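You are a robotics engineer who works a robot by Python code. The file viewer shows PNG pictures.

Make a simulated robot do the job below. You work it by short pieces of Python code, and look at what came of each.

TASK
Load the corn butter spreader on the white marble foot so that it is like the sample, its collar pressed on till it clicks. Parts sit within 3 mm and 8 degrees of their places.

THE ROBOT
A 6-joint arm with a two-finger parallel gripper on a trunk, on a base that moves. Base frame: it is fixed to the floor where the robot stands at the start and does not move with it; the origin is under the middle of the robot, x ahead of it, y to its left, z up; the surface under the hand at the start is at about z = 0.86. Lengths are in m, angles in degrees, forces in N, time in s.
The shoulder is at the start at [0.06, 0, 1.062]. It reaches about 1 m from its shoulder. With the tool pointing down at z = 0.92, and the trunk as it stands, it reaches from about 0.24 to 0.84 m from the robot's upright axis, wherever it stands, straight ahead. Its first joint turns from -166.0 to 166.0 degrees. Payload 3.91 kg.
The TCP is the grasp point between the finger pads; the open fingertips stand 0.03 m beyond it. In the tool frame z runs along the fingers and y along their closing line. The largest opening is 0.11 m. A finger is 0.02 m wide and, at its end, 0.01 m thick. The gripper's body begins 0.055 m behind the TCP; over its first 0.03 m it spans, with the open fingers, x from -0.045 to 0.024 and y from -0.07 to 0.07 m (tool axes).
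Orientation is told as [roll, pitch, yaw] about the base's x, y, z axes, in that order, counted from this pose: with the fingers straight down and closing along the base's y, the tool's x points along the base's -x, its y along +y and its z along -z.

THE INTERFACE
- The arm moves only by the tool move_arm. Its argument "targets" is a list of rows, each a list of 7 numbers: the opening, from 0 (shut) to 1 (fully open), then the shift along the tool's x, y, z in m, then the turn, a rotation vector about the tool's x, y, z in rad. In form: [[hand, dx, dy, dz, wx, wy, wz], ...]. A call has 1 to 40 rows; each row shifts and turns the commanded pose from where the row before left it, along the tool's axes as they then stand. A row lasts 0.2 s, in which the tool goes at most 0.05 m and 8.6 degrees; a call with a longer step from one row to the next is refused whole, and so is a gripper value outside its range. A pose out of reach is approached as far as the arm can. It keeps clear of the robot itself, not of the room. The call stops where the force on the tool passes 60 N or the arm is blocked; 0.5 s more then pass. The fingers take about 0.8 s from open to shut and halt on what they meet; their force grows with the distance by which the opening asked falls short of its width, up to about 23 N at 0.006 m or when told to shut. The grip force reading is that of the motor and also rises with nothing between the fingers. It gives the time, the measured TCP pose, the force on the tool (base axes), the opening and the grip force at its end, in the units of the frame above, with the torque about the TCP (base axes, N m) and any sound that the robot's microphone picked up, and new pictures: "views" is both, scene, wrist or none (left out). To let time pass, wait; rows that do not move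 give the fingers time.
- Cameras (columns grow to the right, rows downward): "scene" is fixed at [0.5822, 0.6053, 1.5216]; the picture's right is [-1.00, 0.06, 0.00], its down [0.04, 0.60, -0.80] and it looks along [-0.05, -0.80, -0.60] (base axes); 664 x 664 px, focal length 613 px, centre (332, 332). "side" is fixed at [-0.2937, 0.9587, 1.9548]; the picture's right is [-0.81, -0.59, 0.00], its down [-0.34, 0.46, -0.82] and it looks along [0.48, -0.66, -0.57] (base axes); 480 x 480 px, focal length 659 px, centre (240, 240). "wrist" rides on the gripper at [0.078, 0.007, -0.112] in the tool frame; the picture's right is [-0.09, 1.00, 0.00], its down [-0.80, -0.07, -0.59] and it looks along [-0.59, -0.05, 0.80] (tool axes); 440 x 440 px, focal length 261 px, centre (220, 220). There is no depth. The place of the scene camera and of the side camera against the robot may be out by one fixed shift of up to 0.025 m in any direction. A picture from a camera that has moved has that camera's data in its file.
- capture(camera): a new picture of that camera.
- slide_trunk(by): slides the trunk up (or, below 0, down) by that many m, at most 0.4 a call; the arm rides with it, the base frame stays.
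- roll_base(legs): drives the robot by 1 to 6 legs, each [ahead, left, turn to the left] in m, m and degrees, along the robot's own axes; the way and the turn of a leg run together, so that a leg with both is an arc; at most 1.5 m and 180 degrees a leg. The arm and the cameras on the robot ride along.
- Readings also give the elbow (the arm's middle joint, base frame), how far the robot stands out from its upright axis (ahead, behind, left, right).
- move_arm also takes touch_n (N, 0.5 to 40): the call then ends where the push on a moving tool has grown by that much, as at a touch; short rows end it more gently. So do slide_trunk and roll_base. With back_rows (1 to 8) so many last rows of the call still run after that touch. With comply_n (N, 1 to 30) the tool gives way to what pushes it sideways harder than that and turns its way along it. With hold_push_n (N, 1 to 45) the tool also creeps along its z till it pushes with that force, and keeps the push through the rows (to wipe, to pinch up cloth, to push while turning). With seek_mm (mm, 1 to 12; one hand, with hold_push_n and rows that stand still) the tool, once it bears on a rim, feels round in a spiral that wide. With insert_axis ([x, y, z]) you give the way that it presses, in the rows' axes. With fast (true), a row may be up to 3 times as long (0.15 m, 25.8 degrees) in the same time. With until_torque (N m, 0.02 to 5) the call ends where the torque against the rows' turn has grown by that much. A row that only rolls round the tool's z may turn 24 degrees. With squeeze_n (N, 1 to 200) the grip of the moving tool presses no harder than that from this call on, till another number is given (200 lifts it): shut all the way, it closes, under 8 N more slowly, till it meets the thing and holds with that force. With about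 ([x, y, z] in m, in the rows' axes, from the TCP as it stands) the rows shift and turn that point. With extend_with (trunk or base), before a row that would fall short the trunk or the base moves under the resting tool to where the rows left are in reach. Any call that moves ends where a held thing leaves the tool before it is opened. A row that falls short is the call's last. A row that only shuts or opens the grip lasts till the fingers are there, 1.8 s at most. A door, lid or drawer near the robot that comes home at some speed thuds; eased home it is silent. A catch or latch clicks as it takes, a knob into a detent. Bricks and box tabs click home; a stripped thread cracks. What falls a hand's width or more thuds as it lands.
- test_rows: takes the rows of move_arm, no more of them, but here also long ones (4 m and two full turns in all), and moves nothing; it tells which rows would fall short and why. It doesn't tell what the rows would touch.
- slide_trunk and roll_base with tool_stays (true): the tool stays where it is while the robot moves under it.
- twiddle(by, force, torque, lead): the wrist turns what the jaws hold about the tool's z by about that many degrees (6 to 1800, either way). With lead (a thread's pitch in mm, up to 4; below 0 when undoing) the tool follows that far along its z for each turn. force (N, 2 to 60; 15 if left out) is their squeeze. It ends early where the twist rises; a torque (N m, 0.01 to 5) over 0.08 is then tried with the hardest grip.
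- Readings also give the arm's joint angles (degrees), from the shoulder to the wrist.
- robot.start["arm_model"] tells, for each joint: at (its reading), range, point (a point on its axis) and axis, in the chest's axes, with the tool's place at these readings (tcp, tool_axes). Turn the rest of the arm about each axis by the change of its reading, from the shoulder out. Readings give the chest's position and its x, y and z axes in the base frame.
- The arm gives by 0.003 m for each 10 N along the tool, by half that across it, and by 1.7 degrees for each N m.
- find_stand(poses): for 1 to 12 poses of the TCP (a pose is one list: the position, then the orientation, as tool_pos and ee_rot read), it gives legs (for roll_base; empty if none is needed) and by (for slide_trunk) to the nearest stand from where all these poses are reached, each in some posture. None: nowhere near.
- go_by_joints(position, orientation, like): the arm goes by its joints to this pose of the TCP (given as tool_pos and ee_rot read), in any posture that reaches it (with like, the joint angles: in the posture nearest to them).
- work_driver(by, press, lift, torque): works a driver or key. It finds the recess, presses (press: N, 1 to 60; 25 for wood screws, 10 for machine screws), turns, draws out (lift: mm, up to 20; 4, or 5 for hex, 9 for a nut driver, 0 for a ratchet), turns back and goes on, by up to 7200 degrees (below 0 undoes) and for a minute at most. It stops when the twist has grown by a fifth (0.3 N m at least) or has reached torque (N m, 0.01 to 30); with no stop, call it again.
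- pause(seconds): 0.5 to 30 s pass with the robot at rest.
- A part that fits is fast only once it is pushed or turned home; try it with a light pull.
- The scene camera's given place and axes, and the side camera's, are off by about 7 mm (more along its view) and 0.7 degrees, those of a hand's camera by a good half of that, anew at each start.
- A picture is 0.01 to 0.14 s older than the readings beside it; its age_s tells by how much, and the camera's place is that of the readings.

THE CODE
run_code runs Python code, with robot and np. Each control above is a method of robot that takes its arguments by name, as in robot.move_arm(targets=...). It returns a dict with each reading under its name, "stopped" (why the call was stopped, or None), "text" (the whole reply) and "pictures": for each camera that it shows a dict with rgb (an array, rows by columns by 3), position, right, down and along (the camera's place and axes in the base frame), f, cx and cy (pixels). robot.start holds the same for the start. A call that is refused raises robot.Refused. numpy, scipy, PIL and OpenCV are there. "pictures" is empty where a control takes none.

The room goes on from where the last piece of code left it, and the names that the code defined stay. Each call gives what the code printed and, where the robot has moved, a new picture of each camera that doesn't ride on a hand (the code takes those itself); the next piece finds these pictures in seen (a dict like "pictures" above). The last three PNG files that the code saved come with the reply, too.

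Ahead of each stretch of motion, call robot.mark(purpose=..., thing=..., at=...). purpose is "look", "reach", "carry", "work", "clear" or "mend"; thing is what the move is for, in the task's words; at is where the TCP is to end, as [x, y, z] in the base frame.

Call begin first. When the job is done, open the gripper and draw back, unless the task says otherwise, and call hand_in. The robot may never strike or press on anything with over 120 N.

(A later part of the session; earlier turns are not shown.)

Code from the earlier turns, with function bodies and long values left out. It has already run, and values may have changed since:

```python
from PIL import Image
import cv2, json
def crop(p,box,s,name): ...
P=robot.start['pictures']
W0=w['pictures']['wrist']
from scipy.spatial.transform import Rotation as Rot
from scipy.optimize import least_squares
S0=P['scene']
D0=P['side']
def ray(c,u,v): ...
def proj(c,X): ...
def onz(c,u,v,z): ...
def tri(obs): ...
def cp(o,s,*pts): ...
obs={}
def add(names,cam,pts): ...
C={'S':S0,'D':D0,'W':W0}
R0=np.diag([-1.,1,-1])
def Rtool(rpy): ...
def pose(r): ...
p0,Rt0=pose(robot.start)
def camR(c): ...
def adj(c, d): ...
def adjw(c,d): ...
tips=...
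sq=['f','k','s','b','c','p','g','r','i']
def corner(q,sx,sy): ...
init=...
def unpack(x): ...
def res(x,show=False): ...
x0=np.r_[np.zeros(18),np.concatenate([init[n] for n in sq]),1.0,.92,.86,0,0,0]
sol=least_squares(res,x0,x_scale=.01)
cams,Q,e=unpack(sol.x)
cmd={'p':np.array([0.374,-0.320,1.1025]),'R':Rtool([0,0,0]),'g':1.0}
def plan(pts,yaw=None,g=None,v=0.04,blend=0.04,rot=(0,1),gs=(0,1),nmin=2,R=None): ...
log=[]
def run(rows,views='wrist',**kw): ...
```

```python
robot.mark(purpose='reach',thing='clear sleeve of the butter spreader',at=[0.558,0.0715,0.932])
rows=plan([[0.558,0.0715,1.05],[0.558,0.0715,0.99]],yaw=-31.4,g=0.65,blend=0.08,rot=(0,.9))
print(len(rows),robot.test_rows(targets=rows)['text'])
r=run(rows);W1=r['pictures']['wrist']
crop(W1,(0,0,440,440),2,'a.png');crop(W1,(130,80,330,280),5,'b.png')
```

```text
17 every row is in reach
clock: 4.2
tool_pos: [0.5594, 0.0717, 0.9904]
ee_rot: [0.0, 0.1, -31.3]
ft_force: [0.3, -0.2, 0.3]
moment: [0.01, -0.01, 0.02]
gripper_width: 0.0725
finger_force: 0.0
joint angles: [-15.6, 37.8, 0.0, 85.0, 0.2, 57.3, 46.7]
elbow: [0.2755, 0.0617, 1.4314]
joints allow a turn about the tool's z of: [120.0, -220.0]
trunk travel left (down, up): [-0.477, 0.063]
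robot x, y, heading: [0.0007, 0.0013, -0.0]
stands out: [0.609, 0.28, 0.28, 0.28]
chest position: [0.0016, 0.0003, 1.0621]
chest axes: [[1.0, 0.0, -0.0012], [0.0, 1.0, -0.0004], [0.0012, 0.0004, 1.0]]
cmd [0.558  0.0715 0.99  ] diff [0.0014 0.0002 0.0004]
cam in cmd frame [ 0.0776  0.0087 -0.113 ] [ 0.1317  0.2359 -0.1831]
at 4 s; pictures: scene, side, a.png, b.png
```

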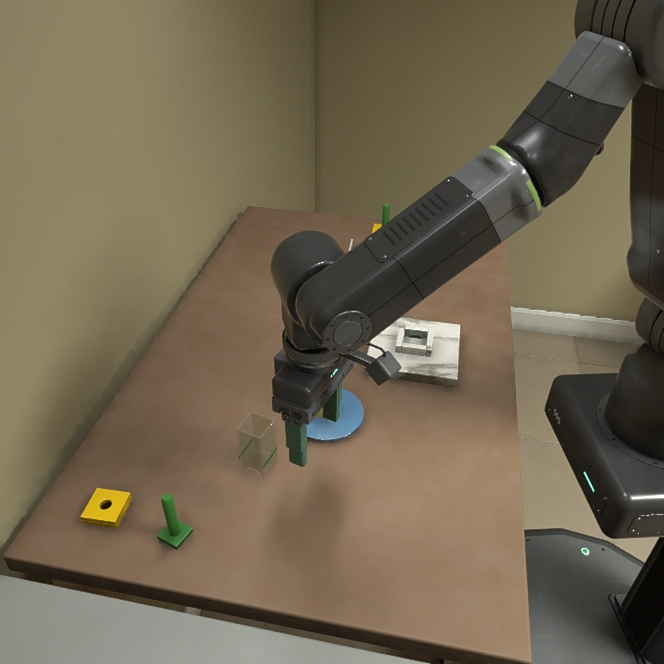

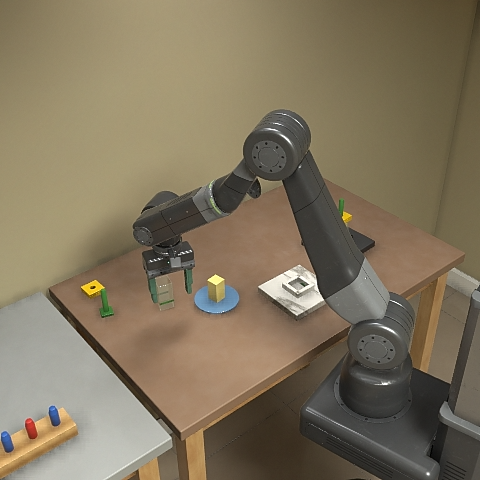

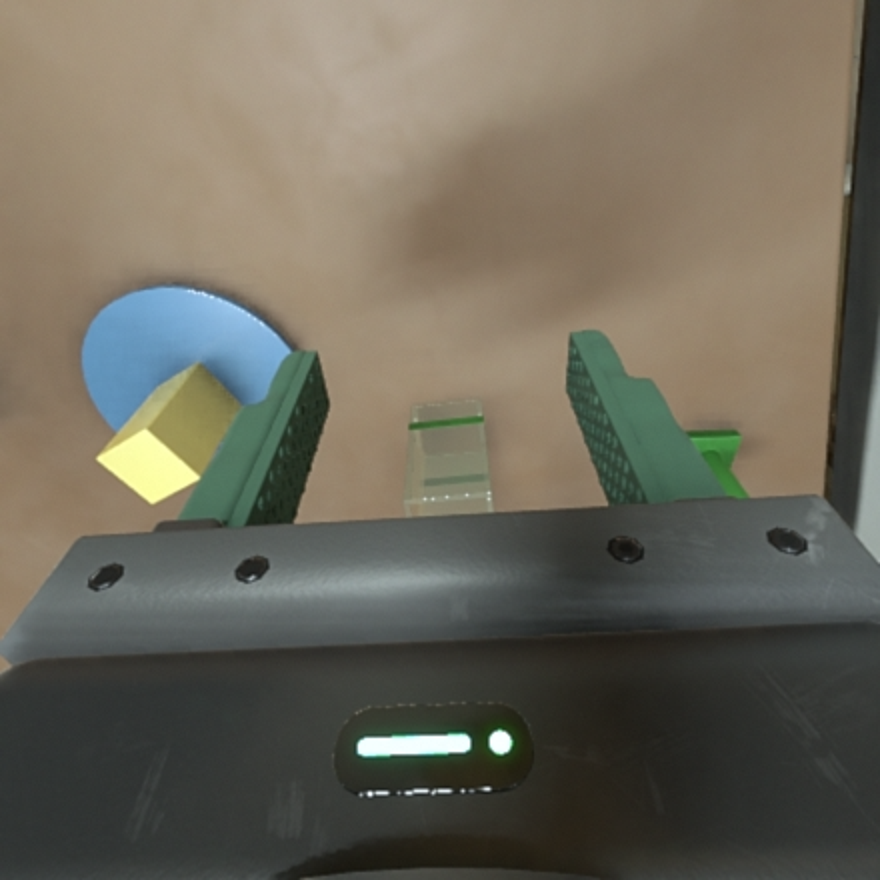

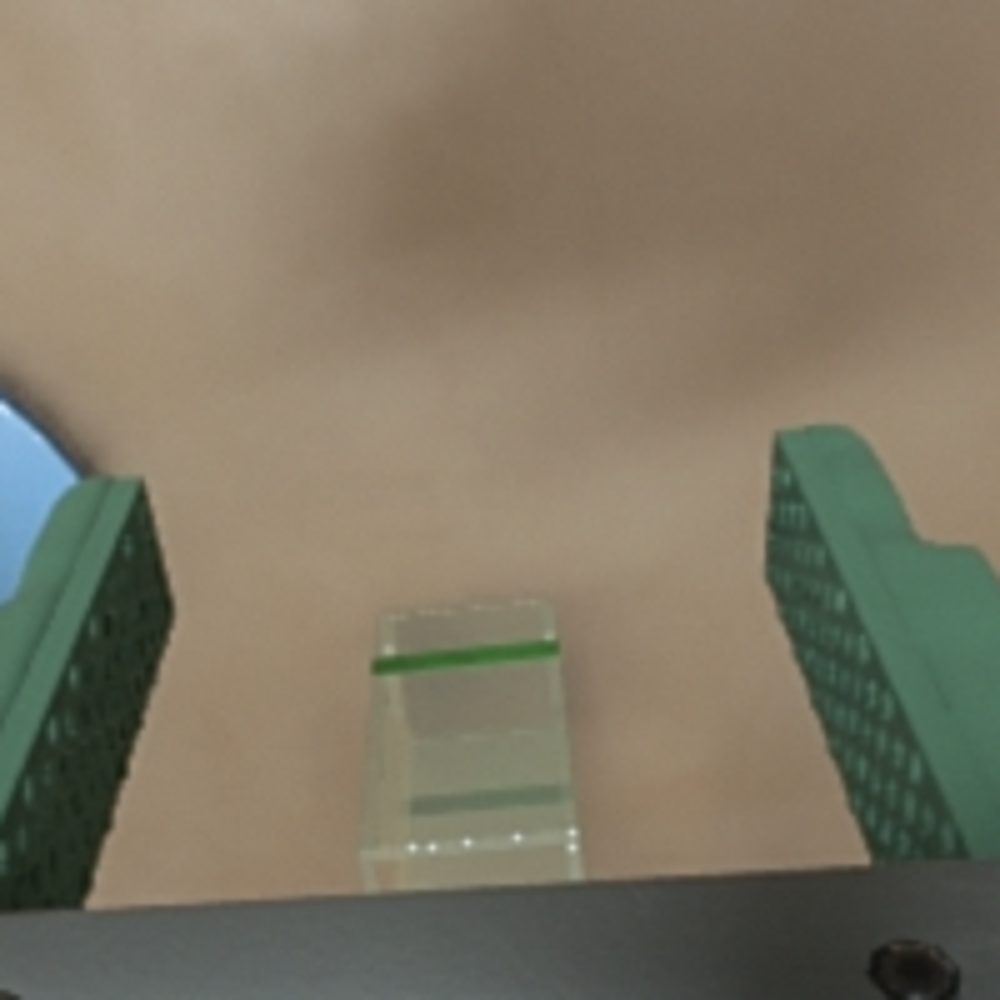

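```python
S1=seen['scene'];D1=seen['side']
r=robot.capture(camera='scene');S1b=r['pictures']['scene'];print(r['text'])
print(np.abs(S1b['rgb'][400:490,225:290].astype(float)-S1['rgb'][400:490,225:290]).mean())
crop(S1b,(225,385,355,485),9,'a.png');crop(D1,(135,255,235,325),11,'b.png');crop(W1,(35,165,135,265),9,'c.png')
```

```text
taken
0.8262678062678063
at 4 s; pictures: a.png, b.png, c.png
```

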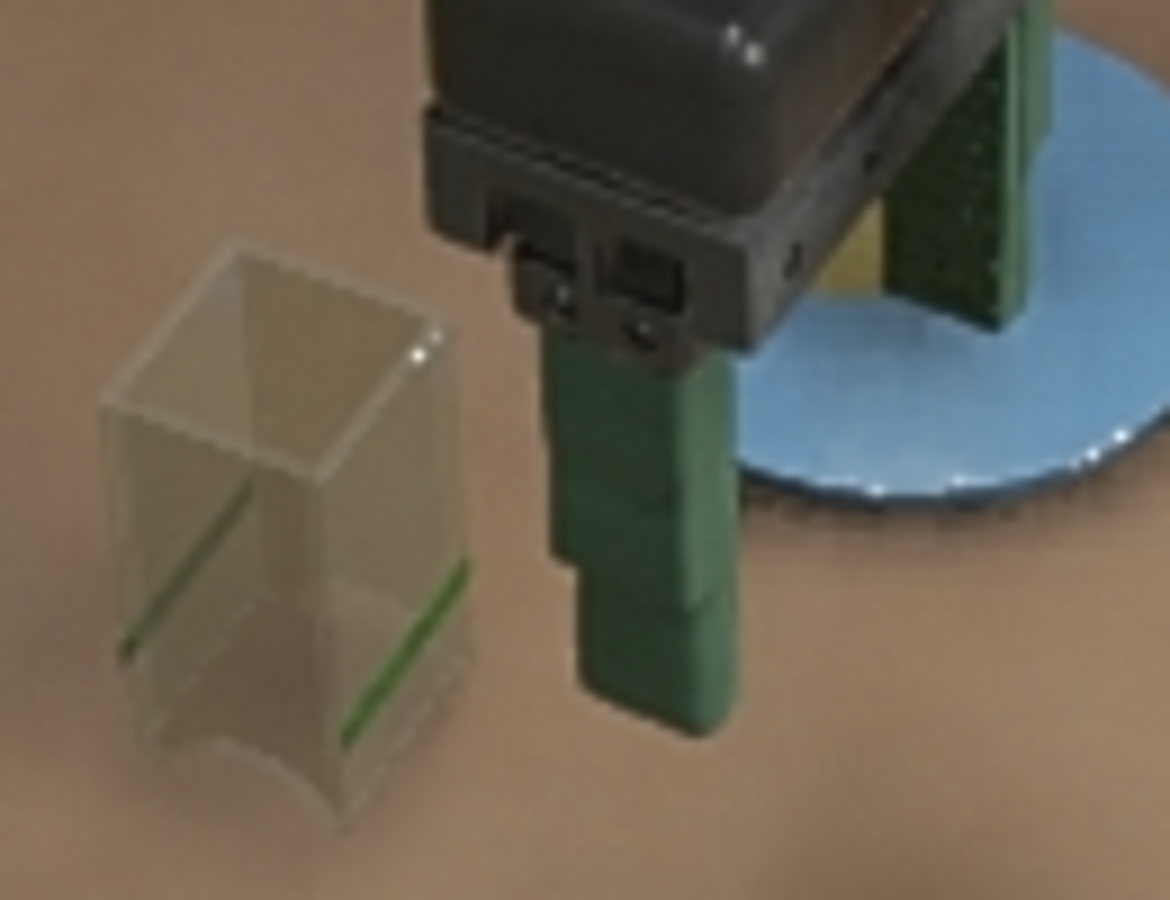

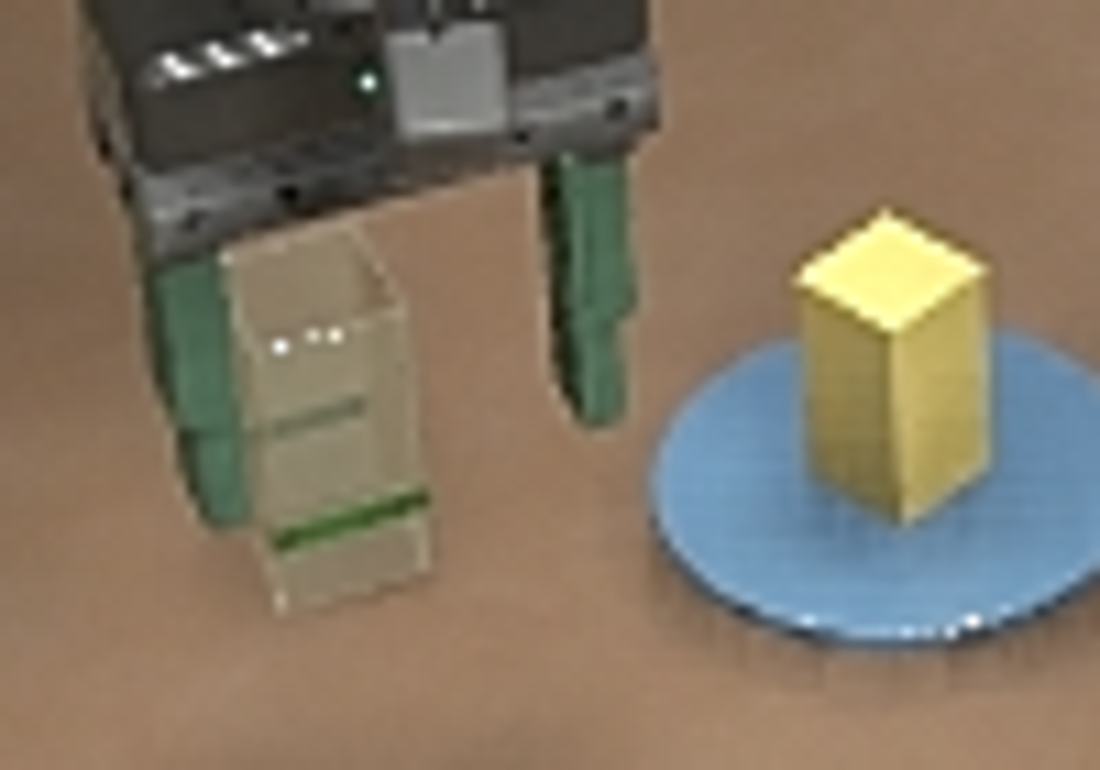

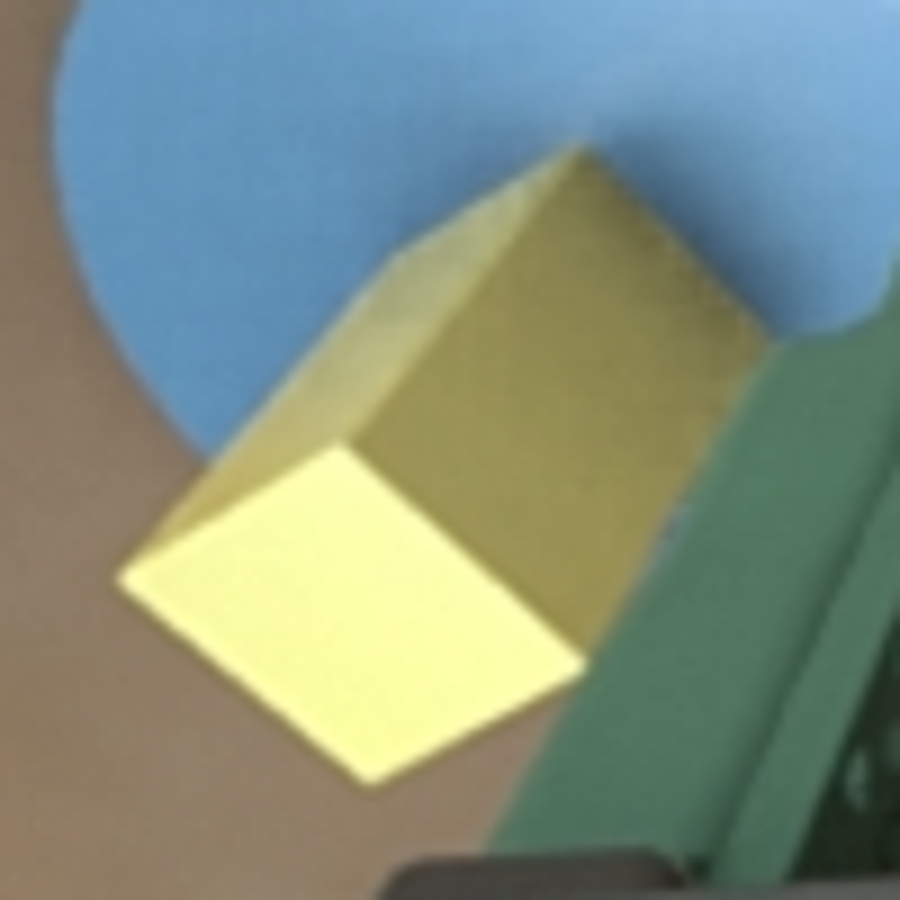

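```python
Mp=np.array([0.078,0.0074,-0.112]);MR=Rot.from_matrix(R0.T@camR(W0)).as_matrix()
views={}  # name -> tool pose estimate
def reg(name,r,cm,wc=1.0):
    p,R=pose(r);c=r['pictures']['wrist']
    Rc=Rot.from_matrix(camR(c)@MR.T).as_matrix();pc=c['position']-R@Mp
    pm=(p+pc+wc*cm['p'])/(2+wc);Rm=Rot.from_matrix(np.array([R,Rc,cm['R']])).mean(weights=[1,1,wc+1e-6]).as_matrix()
    views[name]=dict(p=pm,R=Rm,w=r['gripper_width'],img=c['rgb'])
st=dict(robot.start);st['pictures']={'wrist':W0}
reg('W',st,{'p':np.array([0.374,-0.320,1.1025]),'R':R0});reg('W1',*log[0])
add(['t+-','t--','t-+','t++'],'S',cp((225,385),9,(233,238),(453,318),(322,486),(98,402)))
add(['T-+','T++'],'S',cp((225,385),9,(343,834),(139,748)))
add(['t--','t++','T-+','T--'],'D',cp((135,255),11,(410,306),(217,253),(281,617),(433,570)))
add(['t--','t-+','T--','T-+'],'W1',cp((130,80),5,(358,850),(579,831),(378,610),(553,595)))
add(['b--','b-+','b++','b+-','B-+','B--'],'W1',cp((35,165),9,(113,577),(340,439),(590,664),(370,788),(582,140),(397,256)))
# tips: (cam, view, sx, sy, pixel, sigma)
tips2=[('W','W',1,-1,tips[0][2],.6),('W','W',-1,-1,tips[1][2],.6),('W','W',1,1,tips[2][2],.6),('W','W',-1,1,tips[3][2],.6),('S','W',0,-1,tips[5][2],.6)]
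for (sx,sy),p in zip([(1,-1),(-1,-1),(1,1),(-1,1)],cp((130,80),5,(143,477),(176,608),(776,431),(765,571))): tips2.append(('W1','W1',sx,sy,p,.6))
tips2.append(('S','W1',1,-1,cp((225,385),9,(1000,334))[0],.6));tips2.append(('S','W1',-1,-1,cp((225,385),9,(884,288))[0],.6))
toolpts=[('S','W',(0,0.063,0.03),tips[4][2],1),('D','W',(0,0.063,0.03),tips[6][2],1),('D','W1',(0.009,-0.0405,0.03),cp((135,255),11,(600,428))[0],1)]
par={'S':sol.x[0:6],'D':sol.x[6:12],'M':np.zeros(6),'sh':e[3:6],'rod':[e[0]],'prod':[e[1]],'zB':[e[2]],'zT':[0.86],'tip':[0.01,0,0.03]}
for n in sq:par[n]=Q[n]
par['t']=[0.63,0.03,0.936,-.55,.037]
def toolpose(A,v):
    d=A['v'+v];return views[v]['p']+d[:3],views[v]['R']@Rot.from_rotvec(d[3:]).as_matrix()
def wcam(A,p,R):
    Rc=R@MR@Rot.from_rotvec(A['M'][3:]).as_matrix()
    return dict(position=p+R@(Mp+A['M'][:3]),right=Rc[:,0],down=Rc[:,1],along=Rc[:,2],f=260.9,cx=220.,cy=220.)
def getcams(A):
    c={'S':adj(S0,A['S']),'D':adj(D0,A['D'])}
    for v in views:c[v]=wcam(A,*toolpose(A,v))
    return c
def point(A,n):
    if n=='rod':return np.r_[A['k'][:2],A['rod'][0]]
    if n=='prod':return np.r_[A['p'][:2],A['prod'][0]]
    q=np.array(A[n[0].lower()])
    if n[0].isupper():q[2]=A['z'+n[0]][0]
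    return corner(q,1 if n[1]=='+' else -1,1 if n[2]=='+' else -1)
extra=[]
def resA(A,show=False):
    cams=getcams(A);r=[]
    for n,o in obs.items():
        X=point(A,n)
        for k,p in o.items():
            d=proj(cams[k],X)-p; r+=list(d/0.4)
            if show and np.abs(d).max()>.7:print(n,k,d)
    for k,v,sx,sy,p,s in tips2:
        tp,tR=toolpose(A,v);t=np.array([sx*A['tip'][0],sy*(views[v]['w']/2+A['tip'][1]),A['tip'][2]])
        d=proj(cams[k],tp+tR@t)-p;r+=list(d/s)
        if show and np.abs(d).max()>.7:print('tip',k,v,sx,sy,d)
    for k,v,t,p,s in toolpts:
        tp,tR=toolpose(A,v);d=proj(cams[k],tp+tR@np.array(t))-p;r+=list(d/s)
        if show and np.abs(d).max()>.7:print('tp',k,v,d)
    r+=list((A['S'][:3]-A['sh'])/.006)+list((A['D'][:3]-A['sh'])/.006)+list(A['sh']/.015)+list(A['S'][3:]/.009)+list(A['D'][3:]/.009)+list(A['M'][:3]/.003)+list(A['M'][3:]/.006)
    r+=list((A['tip']-[0.01,0,0.03])/[.001,.0005,.001])
    for v in views:r+=list(A['v'+v][:3]/.0006)+list(A['v'+v][3:]/.002)
    for a in 'ri': r+=list((A[a][[0,1,3]]-A['f'][[0,1,3]])/.0002)
    r+=[(A['r'][2]-A['i'][2])/.0001,(A['g'][2]-A['f'][2])/.0003,(A['g'][4]-A['f'][4])/.0003,(A['k'][4]-A['c'][4])/.0003,(A['c'][2]-A['zT'][0]-.012)/.002,(A['p'][2]-A['zT'][0]-.006)/.002,(A['s'][2]-A['t'][2])/.0001,(A['s'][4]-A['t'][4])/.0001]
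    for f in extra:r+=list(f(A,cams,show))
    return np.array(r)
def solve(show=True):
    global par,cams
    for v in views:par.setdefault('v'+v,np.zeros(6))
    keys=list(par);ix=np.cumsum([0]+[len(par[k]) for k in keys])
    un=lambda x:{k:x[ix[i]:ix[i+1]] for i,k in enumerate(keys)}
    s=least_squares(lambda x:resA(un(x)),np.concatenate([np.array(par[k],float) for k in keys]),x_scale=.01,loss='soft_l1',f_scale=2,max_nfev=25)
    par=un(s.x);cams=getcams(par);resA(par,show);print('cost',s.cost)
    for k in keys:print(k,par[k],np.round(np.degrees(par[k][3]),2) if len(par[k])==5 else '')
solve()
```

```text
B-- W1 [-0.8371  0.4636]
g-+ W [-0.2196  0.869 ]
g++ S [0.5052 0.7262]
g+- S [-1.4386 -0.4261]
r-+ W [1.2518 0.4354]
r-+ S [-0.0252  0.7188]
r++ S [ 1.0561 -0.6955]
t++ D [-1.3594  0.7585]
cost 77.2571495130247
S [-0.0048 -0.0106  0.0025 -0.0041  0.0077 -0.0083] 
D [-0.0003 -0.0114  0.0019  0.0056 -0.004   0.0119] 
M [-0.0011 -0.0021  0.0009  0.0019  0.0008 -0.0062] 
sh [-0.0023 -0.0102  0.002 ] 
rod [1.0151] 
prod [0.9343] 
zB [0.8683] 
zT [0.8597] 
tip [0.0094 0.0008 0.0296] 
f [ 0.3788 -0.2094  0.8782 -0.2569  0.1478] -14.72
k [ 0.4023 -0.4612  0.9635 -0.1978  0.046 ] -11.33
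s [ 0.5578  0.0728  0.9362 -0.5472  0.0374] -31.35
b [ 0.5376 -0.0698  0.927  -0.0942  0.0308] -5.4
c [ 0.8274  0.0884  0.8715 -0.2132  0.046 ] -12.22
p [ 0.7351  0.13    0.8654 -0.5792  0.0304] -33.19
g [ 0.4015 -0.4618  0.8782 -0.2089  0.1476] -11.97
r [ 0.3789 -0.2095  0.8951 -0.2569  0.0587] -14.72
i [ 0.379  -0.2095  0.8951 -0.2569  0.039 ] -14.72
t [ 0.6355  0.0207  0.9362 -0.5176  0.0374] -29.65
vW [ 0.0001 -0.      0.0004 -0.0004 -0.0004  0.0008] 
vW1 [-0.0001  0.     -0.0004  0.0002  0.0007 -0.0005]
at 4 s; pictures: none, as the robot has not moved
```

```python
robot.mark(purpose='reach',thing='clear sleeve of the butter spreader',at=[0.6355,0.0207,0.932])
rows=plan([[0.635,0.0207,0.99],[0.635,0.0207,0.975]],yaw=-29.7,blend=0.02)
r=run(rows);W2=r['pictures']['wrist'];reg('W2',*log[-1])
def overlay(img,cam,box,s,segs,name,col=(255,0,0)):
    im=np.array(Image.fromarray(img).crop(box).resize((int((box[2]-box[0])*s),int((box[3]-box[1])*s)),Image.BICUBIC))
    for sg in segs:
        uv=(proj(cam,np.array(sg))-box[:2])*s
        if uv.ndim==1: cv2.circle(im,tuple(np.round(uv).astype(int)),3,col,-1)
        else: cv2.polylines(im,[np.round(uv).astype(np.int32)],False,col,1,cv2.LINE_AA)
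    Image.fromarray(im).save(name)
def sqr(q,z=None,size=None):
    q=np.array(q,float)
    if z is not None:q[2]=z
    if size is not None:q[4]=size
    return [corner(q,*s) for s in [(1,1),(1,-1),(-1,-1),(-1,1),(1,1)]]
c=wcam(par,views['W2']['p'],views['W2']['R'])
overlay(W2['rgb'],c,(150,100,300,250),7,sqr(par['t'])+sqr(par['t'],par['zT'][0]),'a.png');crop(W2,(0,0,440,440),2,'b.png')
```

```text
clock: 5.5
tool_pos: [0.6346, 0.0204, 0.9755]
ee_rot: [0.0, 0.4, -29.7]
ft_force: [-0.6, -0.1, 0.6]
moment: [-0.01, -0.02, -0.01]
gripper_width: 0.0725
finger_force: 0.1
joint angles: [-8.5, 46.4, 0.0, 71.8, 0.3, 62.0, 38.2]
elbow: [0.3324, 0.0388, 1.3958]
joints allow a turn about the tool's z of: [130.0, -210.0]
trunk travel left (down, up): [-0.477, 0.063]
robot x, y, heading: [0.0007, 0.0013, -0.0]
stands out: [0.684, 0.28, 0.28, 0.28]
chest position: [0.002, 0.0002, 1.0622]
chest axes: [[1.0, 0.0, -0.0016], [0.0, 1.0, -0.0002], [0.0016, 0.0002, 1.0]]
cmd [0.635  0.0207 0.975 ] diff [-0.0004 -0.0003  0.0005]
cam in cmd frame [ 0.0783  0.0065 -0.1137] [-0.0841  0.321   0.1748]
at 5 s; pictures: scene, side, a.png, b.png
```

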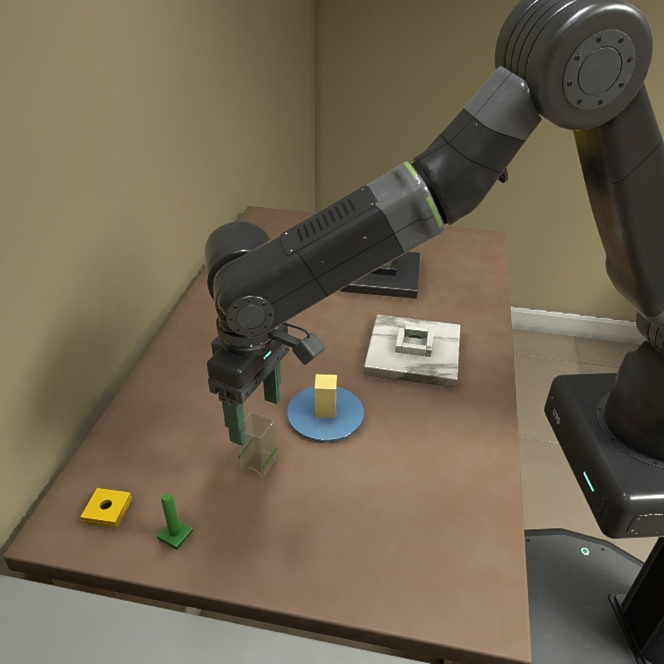

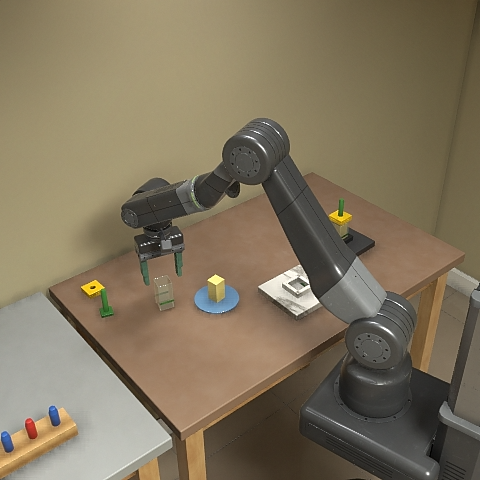

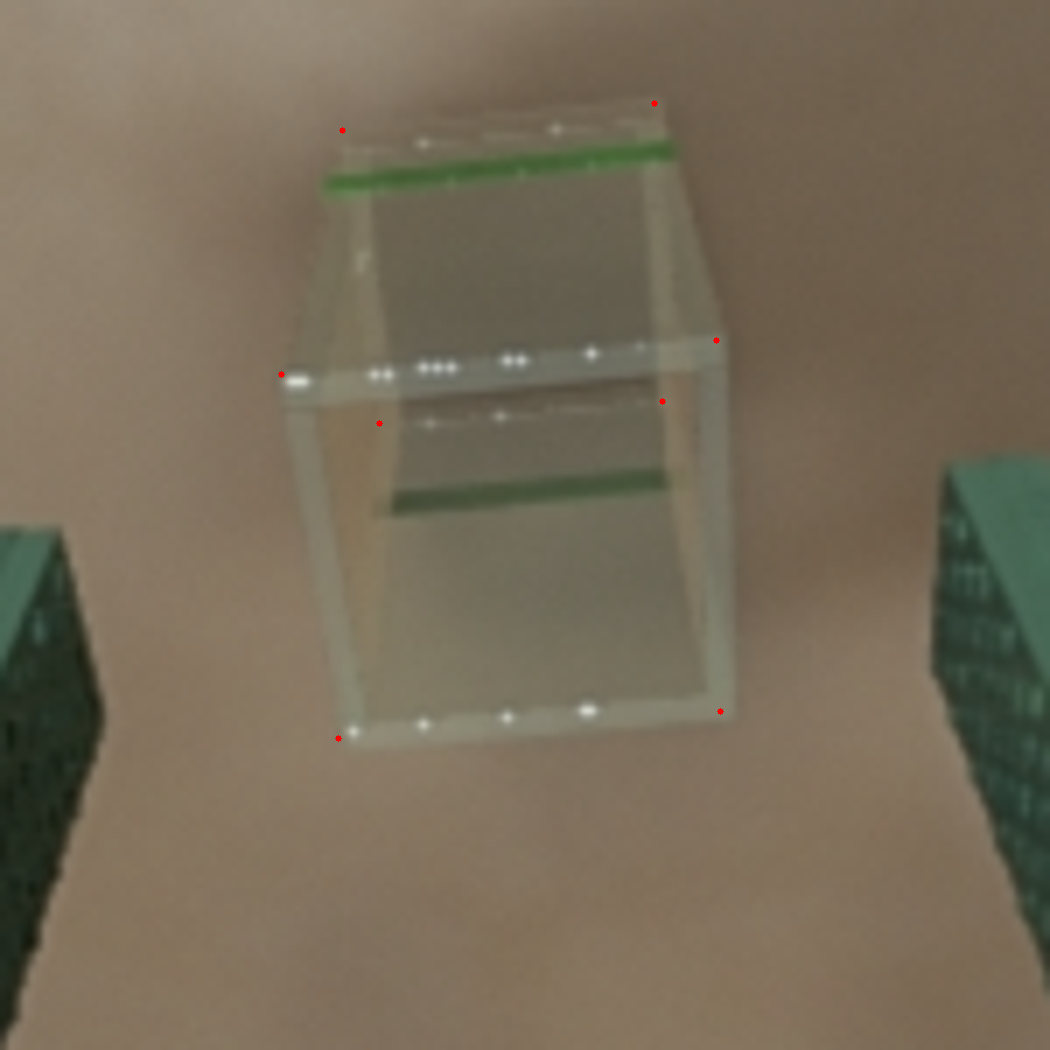

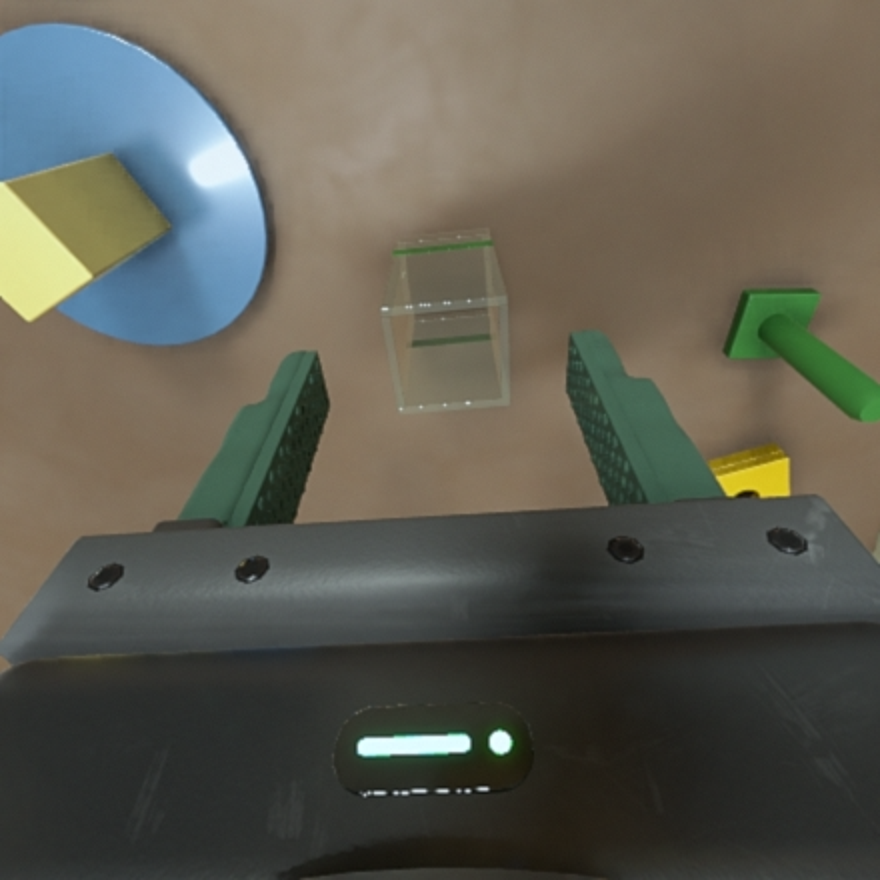

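```python
add(['t--','t-+','t++','t+-','T--','T-+'],'W2',cp((150,100),7,(280,376),(727,339),(736,719),(345,748),(343,129),(662,101)))
crop(W2,(0,60,110,170),9,'a.png');crop(W2,(345,135,440,255),9,'b.png');crop(seen['scene'],(200,370,310,485),9,'c.png');S2=seen['scene']
```

```text
at 5 s; pictures: a.png, b.png, c.png
```

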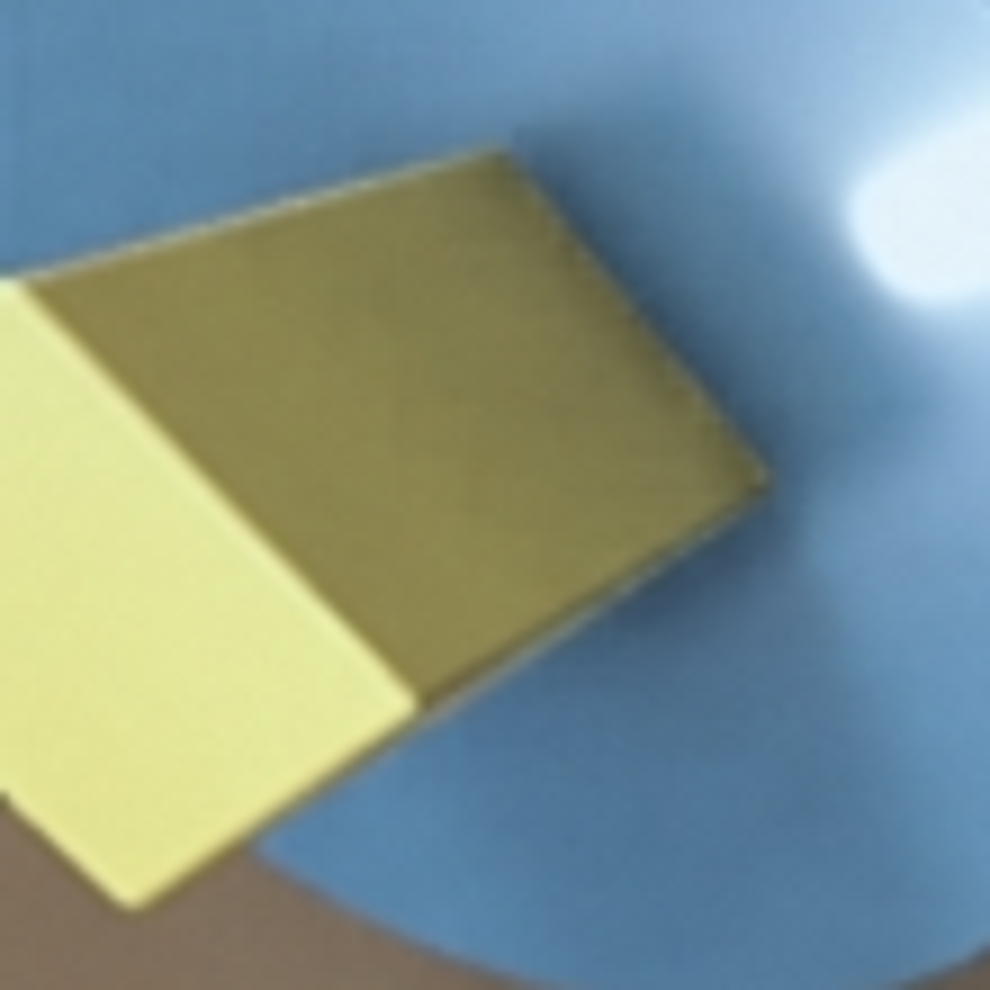

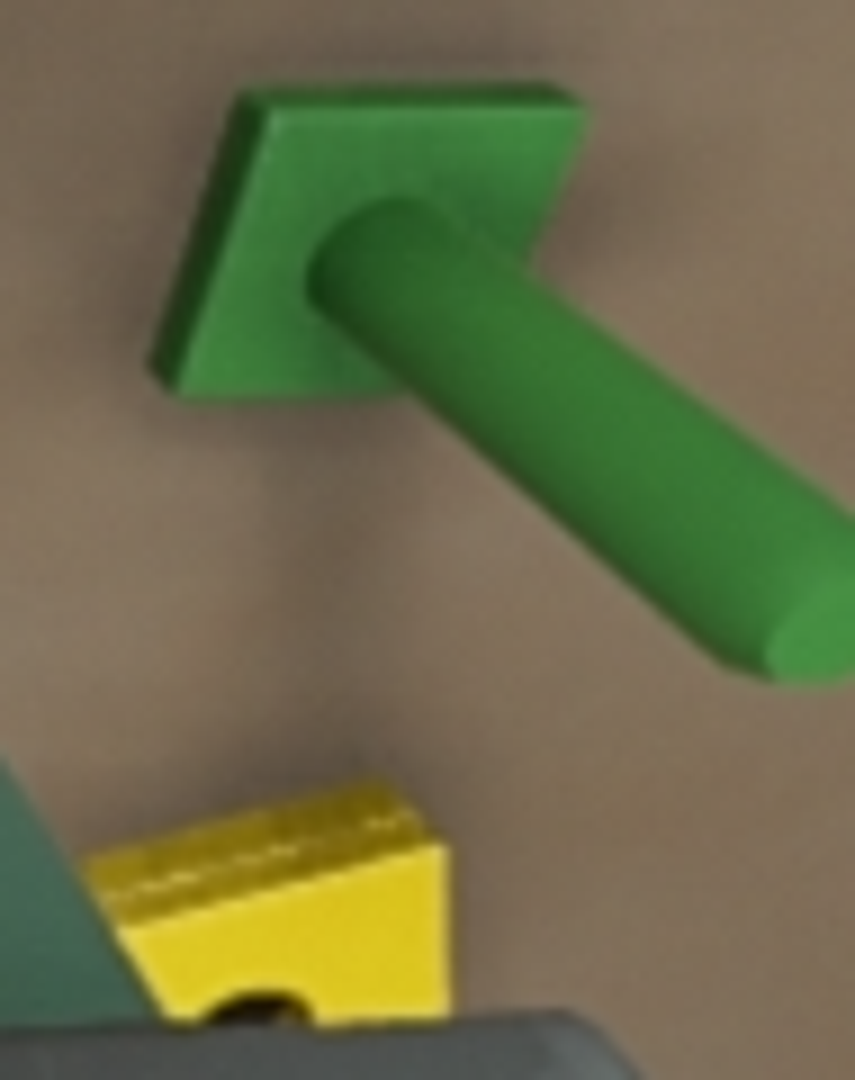

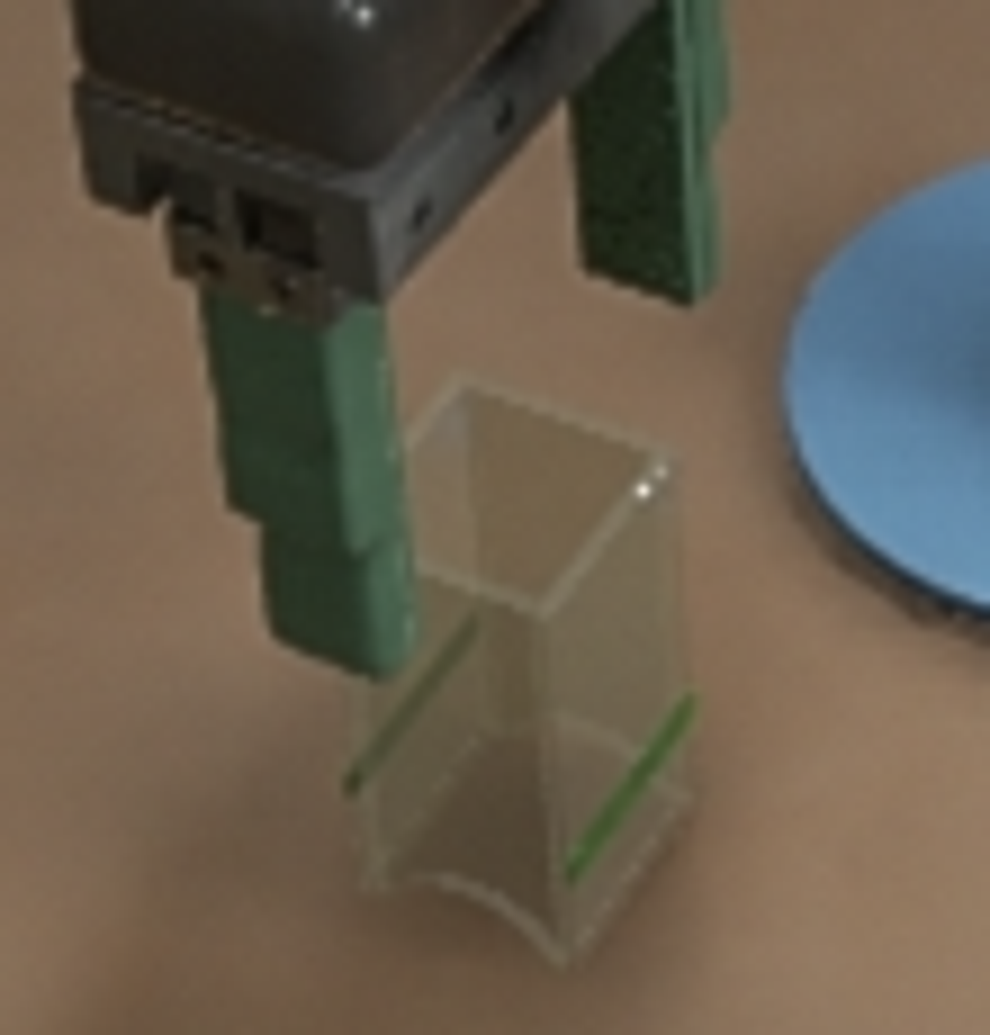

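```python
add(['b-+','b++','b+-','B-+','B++'],'W2',cp((0,60),9,(14,279),(423,708),(131,917),(508,143),(775,481)))
add(['p--','p-+','p+-'],'W2',cp((345,135),9,(270,107),(594,104),(170,400)))
add(['c-+'],'W2',cp((345,135),9,(447,842)))
tips2.append(('S','W2',1,-1,cp((200,370),9,(694,308))[0],.6));tips2.append(('S','W2',-1,-1,cp((200,370),9,(582,269))[0],.6))
del obs['t++']['D']
solve()
tp,tR=toolpose(par,'W2');print('sleeve in tool',tR.T@(par['t'][:3]-tp))
```

```text
B-- W1 [-0.719   0.3604]
B-+ W2 [-0.7879 -0.1385]
g-+ W [-0.2263  0.9102]
g++ S [0.501  0.7378]
g+- S [-1.396  -0.4338]
r-+ W [1.2659 0.4363]
r-+ S [-0.0366  0.7148]
r++ S [ 1.0324 -0.6893]
T-+ S [0.8696 0.0663]
cost 82.42491793280657
S [-0.0053 -0.0112  0.0023 -0.0043  0.0071 -0.0078] 
D [-0.0015 -0.0127  0.0027  0.0053 -0.005   0.0133] 
M [-0.0011 -0.0019  0.0011  0.0008 -0.0001 -0.006 ] 
sh [-0.0031 -0.0111  0.0023] 
rod [1.0149] 
prod [0.9355] 
zB [0.8682] 
zT [0.8611] 
tip [0.0094 0.0007 0.0296] 
f [ 0.3791 -0.2096  0.8782 -0.2573  0.1478] -14.74
k [ 0.4025 -0.4613  0.9633 -0.1986  0.046 ] -11.38
s [ 0.5579  0.0732  0.9372 -0.5476  0.0377] -31.37
b [ 0.5379 -0.07    0.9272 -0.0969  0.0307] -5.55
c [ 0.8267  0.0894  0.8735 -0.2135  0.046 ] -12.23
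p [ 0.7348  0.1304  0.8669 -0.5848  0.0307] -33.51
g [ 0.4018 -0.4618  0.8782 -0.2094  0.1476] -12.0
r [ 0.3792 -0.2097  0.8951 -0.2572  0.0586] -14.74
i [ 0.3793 -0.2097  0.8951 -0.2572  0.039 ] -14.74
t [ 0.6355  0.0213  0.9372 -0.5105  0.0377] -29.25
vW [ 0.0001 -0.0001  0.0004 -0.0006 -0.0003  0.0005] 
vW1 [ 0.0001  0.0002  0.      0.0001  0.0006 -0.0012] 
vW2 [-0.0002 -0.0002 -0.0005  0.0005 -0.      0.001 ] 
sleeve in tool [-0.0008  0.0015  0.0379]
at 5 s; pictures: none, as the robot has not moved
```

```python
tgt=cmd['p']+cmd['R']@np.array([-0.0008,0.0013,0]);tgt[2]=0.935
robot.mark(purpose='reach',thing='clear sleeve of the butter spreader',at=tgt.tolist())
rows=plan([tgt],yaw=-29.3,g=0.5,v=0.015,gs=(.3,1))+[[0,0,0,0,0,0,0]]
r=run(rows,squeeze_n=15);W3=r['pictures']['wrist'];reg('W3',*log[-1])
crop(W3,(140,110,310,280),6,'a.png')
```

```text
clock: 7.5
tool_pos: [0.6364, 0.0221, 0.9356]
ee_rot: [0.0, 0.2, -29.3]
ft_force: [-0.1, -0.4, -0.4]
moment: [-0.02, -0.02, -0.01]
gripper_width: 0.0378
finger_force: 13.3
joint angles: [-8.6, 49.8, 0.0, 72.9, 0.1, 57.4, 37.9]
elbow: [0.3509, 0.0426, 1.3794]
joints allow a turn about the tool's z of: [130.0, -210.0]
trunk travel left (down, up): [-0.477, 0.063]
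robot x, y, heading: [0.0007, 0.0013, -0.0]
stands out: [0.685, 0.28, 0.28, 0.28]
chest position: [0.002, 0.0002, 1.0621]
chest axes: [[1.0, 0.0, -0.0016], [0.0, 1.0, -0.0003], [0.0016, 0.0003, 1.0]]
cmd [0.6363 0.0214 0.935 ] diff [0.0001 0.0007 0.0006]
cam in cmd frame [ 0.0782  0.0065 -0.1126] [-0.0314  0.1797  0.1492]
at 8 s; pictures: scene, side, a.png
```

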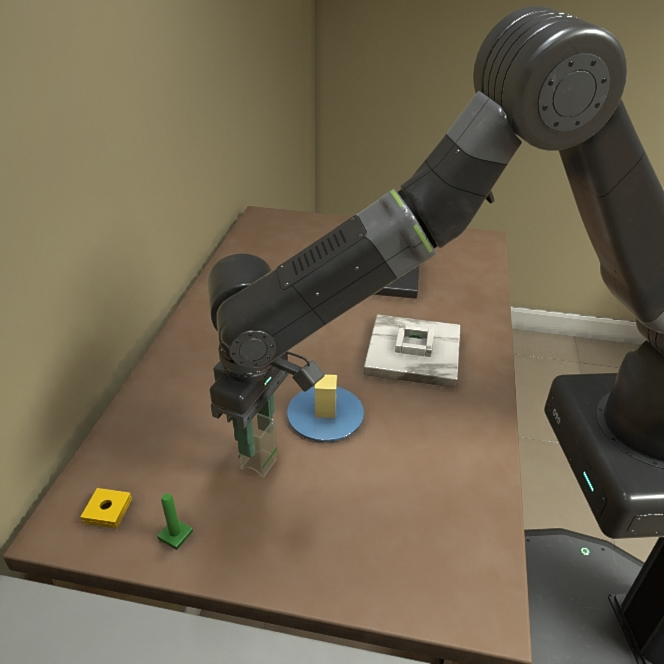

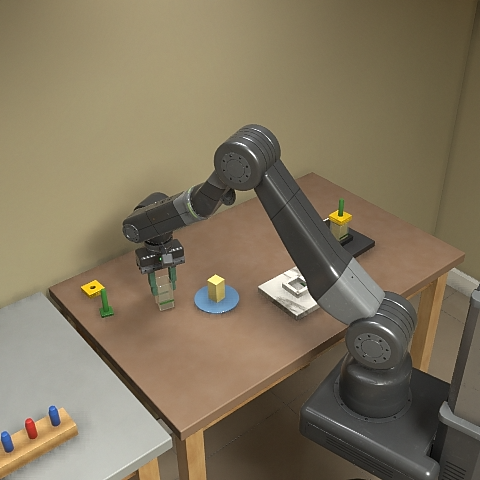

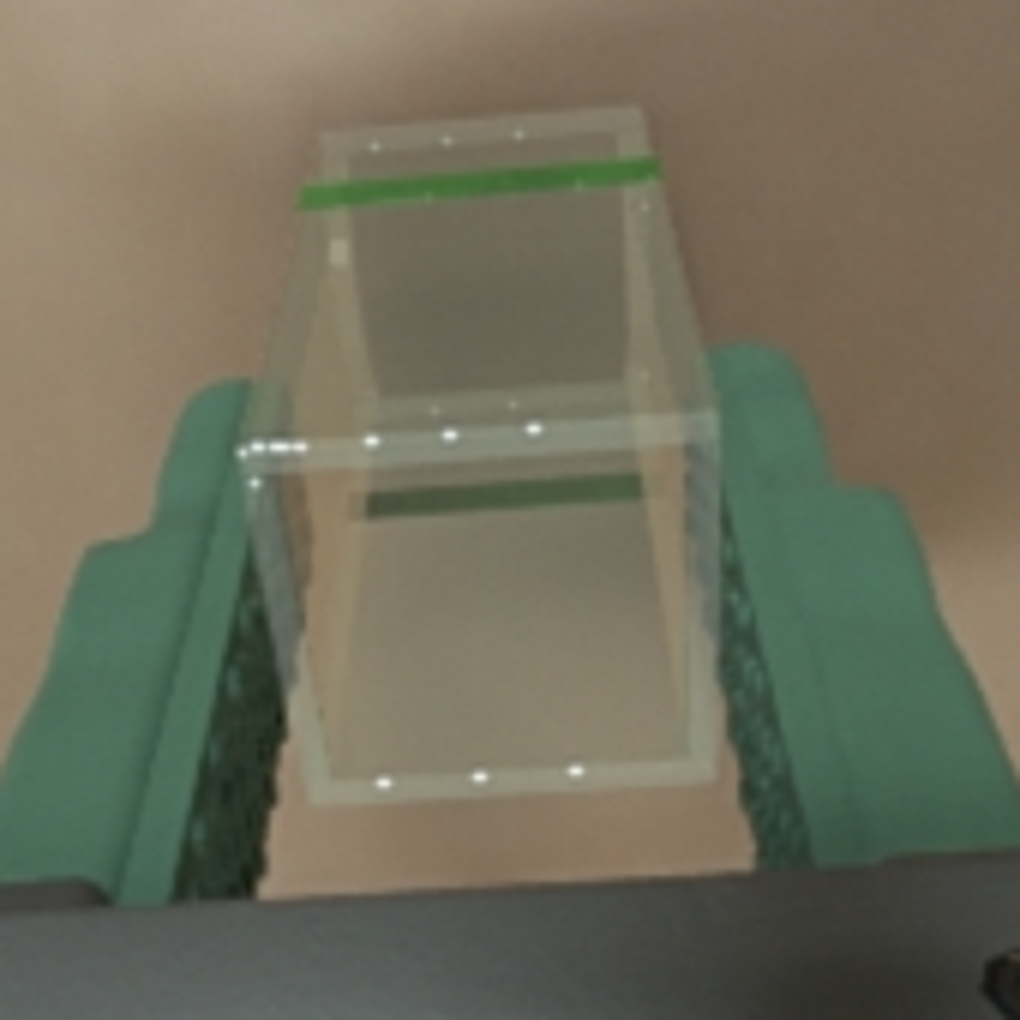

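```python
add(['u--','u-+','u++','u+-','U--','U-+'],'W3',cp((140,110),6,(234,444),(719,408),(716,780),(309,807),(320,131),(641,104)))
par['u']=par['t'].copy();par['zU']=par['zT'].copy()
def ex1(A,cams,show):
    tp,tR=toolpose(A,'W3');d=tR.T@(A['u'][:3]-tp);d2=tR.T@(A['u'][:3]-A['t'][:3])
    return [d[1]/.0001,d2[0]/.0003,d2[2]/.0001,(A['u'][4]-A['t'][4])/.00005,(A['zU'][0]-A['zT'][0])/.0001,(A['u'][3]-np.arctan2(-tR[1,0],-tR[0,0]))/.002,(A['u'][4]-.038)/.0002]
extra.append(ex1);solve()
tp,tR=toolpose(par,'W3');print('sleeve top in tool',tR.T@(par['u'][:3]-tp),'bottom',tR.T@(np.r_[par['u'][:2],par['zT']]-tp))
F=par['f'][:2].copy()
robot.mark(purpose='carry',thing='clear sleeve into the socket of the white marble foot',at=[float(F[0]),float(F[1]),0.953])
p=cmd['p']
rows=plan([[p[0],p[1],1.045],[F[0],F[1],1.04],[F[0],F[1],0.979]],yaw=-14.75,blend=0.06,rot=(.15,.85))
r=run(rows);W4=r['pictures']['wrist'];reg('W4',*log[-1])
c=wcam(par,views['W4']['p'],views['W4']['R'])
overlay(W4['rgb'],c,(160,95,280,215),9,sqr(par['r'])+sqr(par['i']),'a.png');overlay(W4['rgb'],c,(70,0,380,280),4,sqr(par['f']),'b.png')
```

```text
f-- W [-0.7094  0.2554]
B-- W1 [-0.7098  0.3638]
B-+ W2 [-0.7732 -0.1326]
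g-+ W [-0.2291  0.9111]
g++ S [0.5186 0.739 ]
g+- S [-1.3739 -0.4446]
r-+ W [1.2684 0.4281]
r-+ S [-0.0559  0.7103]
r++ S [ 1.0273 -0.692 ]
T-+ S [0.884 0.129]
tip W1 W1 -1 -1 [0.3133 0.7142]
cost 84.50628622526665
S [-0.0054 -0.0109  0.0029 -0.0046  0.007  -0.0077] 
D [-0.002  -0.0126  0.0032  0.0052 -0.0052  0.0133] 
M [-0.0011 -0.0019  0.0012  0.0007 -0.0004 -0.0057] 
sh [-0.0034 -0.0109  0.0028] 
rod [1.0149] 
prod [0.9355] 
zB [0.8682] 
zT [0.8609] 
tip [0.0094 0.0007 0.0296] 
f [ 0.379  -0.2096  0.8781 -0.2573  0.1478] -14.74
k [ 0.4024 -0.4614  0.9633 -0.1985  0.046 ] -11.38
s [ 0.5579  0.0732  0.9372 -0.5476  0.0378] -31.38
b [ 0.5378 -0.07    0.9271 -0.0971  0.0307] -5.56
c [ 0.8269  0.0894  0.8733 -0.2135  0.046 ] -12.23
p [ 0.735   0.1305  0.8668 -0.585   0.0308] -33.52
g [ 0.4017 -0.4619  0.8781 -0.2095  0.1477] -12.0
r [ 0.3791 -0.2097  0.895  -0.2573  0.0587] -14.74
i [ 0.3792 -0.2097  0.895  -0.2573  0.039 ] -14.74
t [ 0.6355  0.0213  0.9372 -0.5107  0.0378] -29.26
vW [ 0.     -0.0001  0.0005 -0.0007 -0.0001  0.0003] 
vW1 [ 0.      0.0003  0.0001  0.      0.0008 -0.0013] 
vW2 [-0.0002 -0.0001 -0.0004  0.0004  0.0002  0.001 ] 
u [ 0.6357  0.0217  0.9372 -0.5116  0.0378] -29.31
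zU [0.8608] 
vW3 [ 0.0002 -0.0001 -0.0001  0.0002 -0.0006 -0.    ] 
sleeve top in tool [ 0.0006  0.     -0.002 ] bottom [0.0005 0.     0.0743]
clock: 11.9
tool_pos: [0.3783, -0.2086, 0.9795]
ee_rot: [-0.2, 0.0, -15.0]
ft_force: [0.1, 0.8, -1.4]
moment: [-0.04, 0.02, -0.01]
gripper_width: 0.038
finger_force: 13.4
joint angles: [23.2, 26.5, 0.0, 107.0, -0.2, 46.4, -8.1]
elbow: [0.1976, -0.0584, 1.4705]
joints allow a turn about the tool's z of: [180.0, -160.0]
trunk travel left (down, up): [-0.477, 0.063]
robot x, y, heading: [0.0007, 0.0013, -0.0]
stands out: [0.461, 0.28, 0.28, 0.28]
chest position: [0.001, 0.0007, 1.0628]
chest axes: [[1.0, 0.0, -0.0007], [0.0, 1.0, 0.0006], [0.0007, -0.0006, 1.0]]
cmd [ 0.379  -0.2096  0.979 ] diff [-0.0007  0.001   0.0005]
cam in cmd frame [ 0.0806  0.0088 -0.1129] [ 0.1329 -0.0716  0.3013]
at 12 s; pictures: scene, side, a.png, b.png
```

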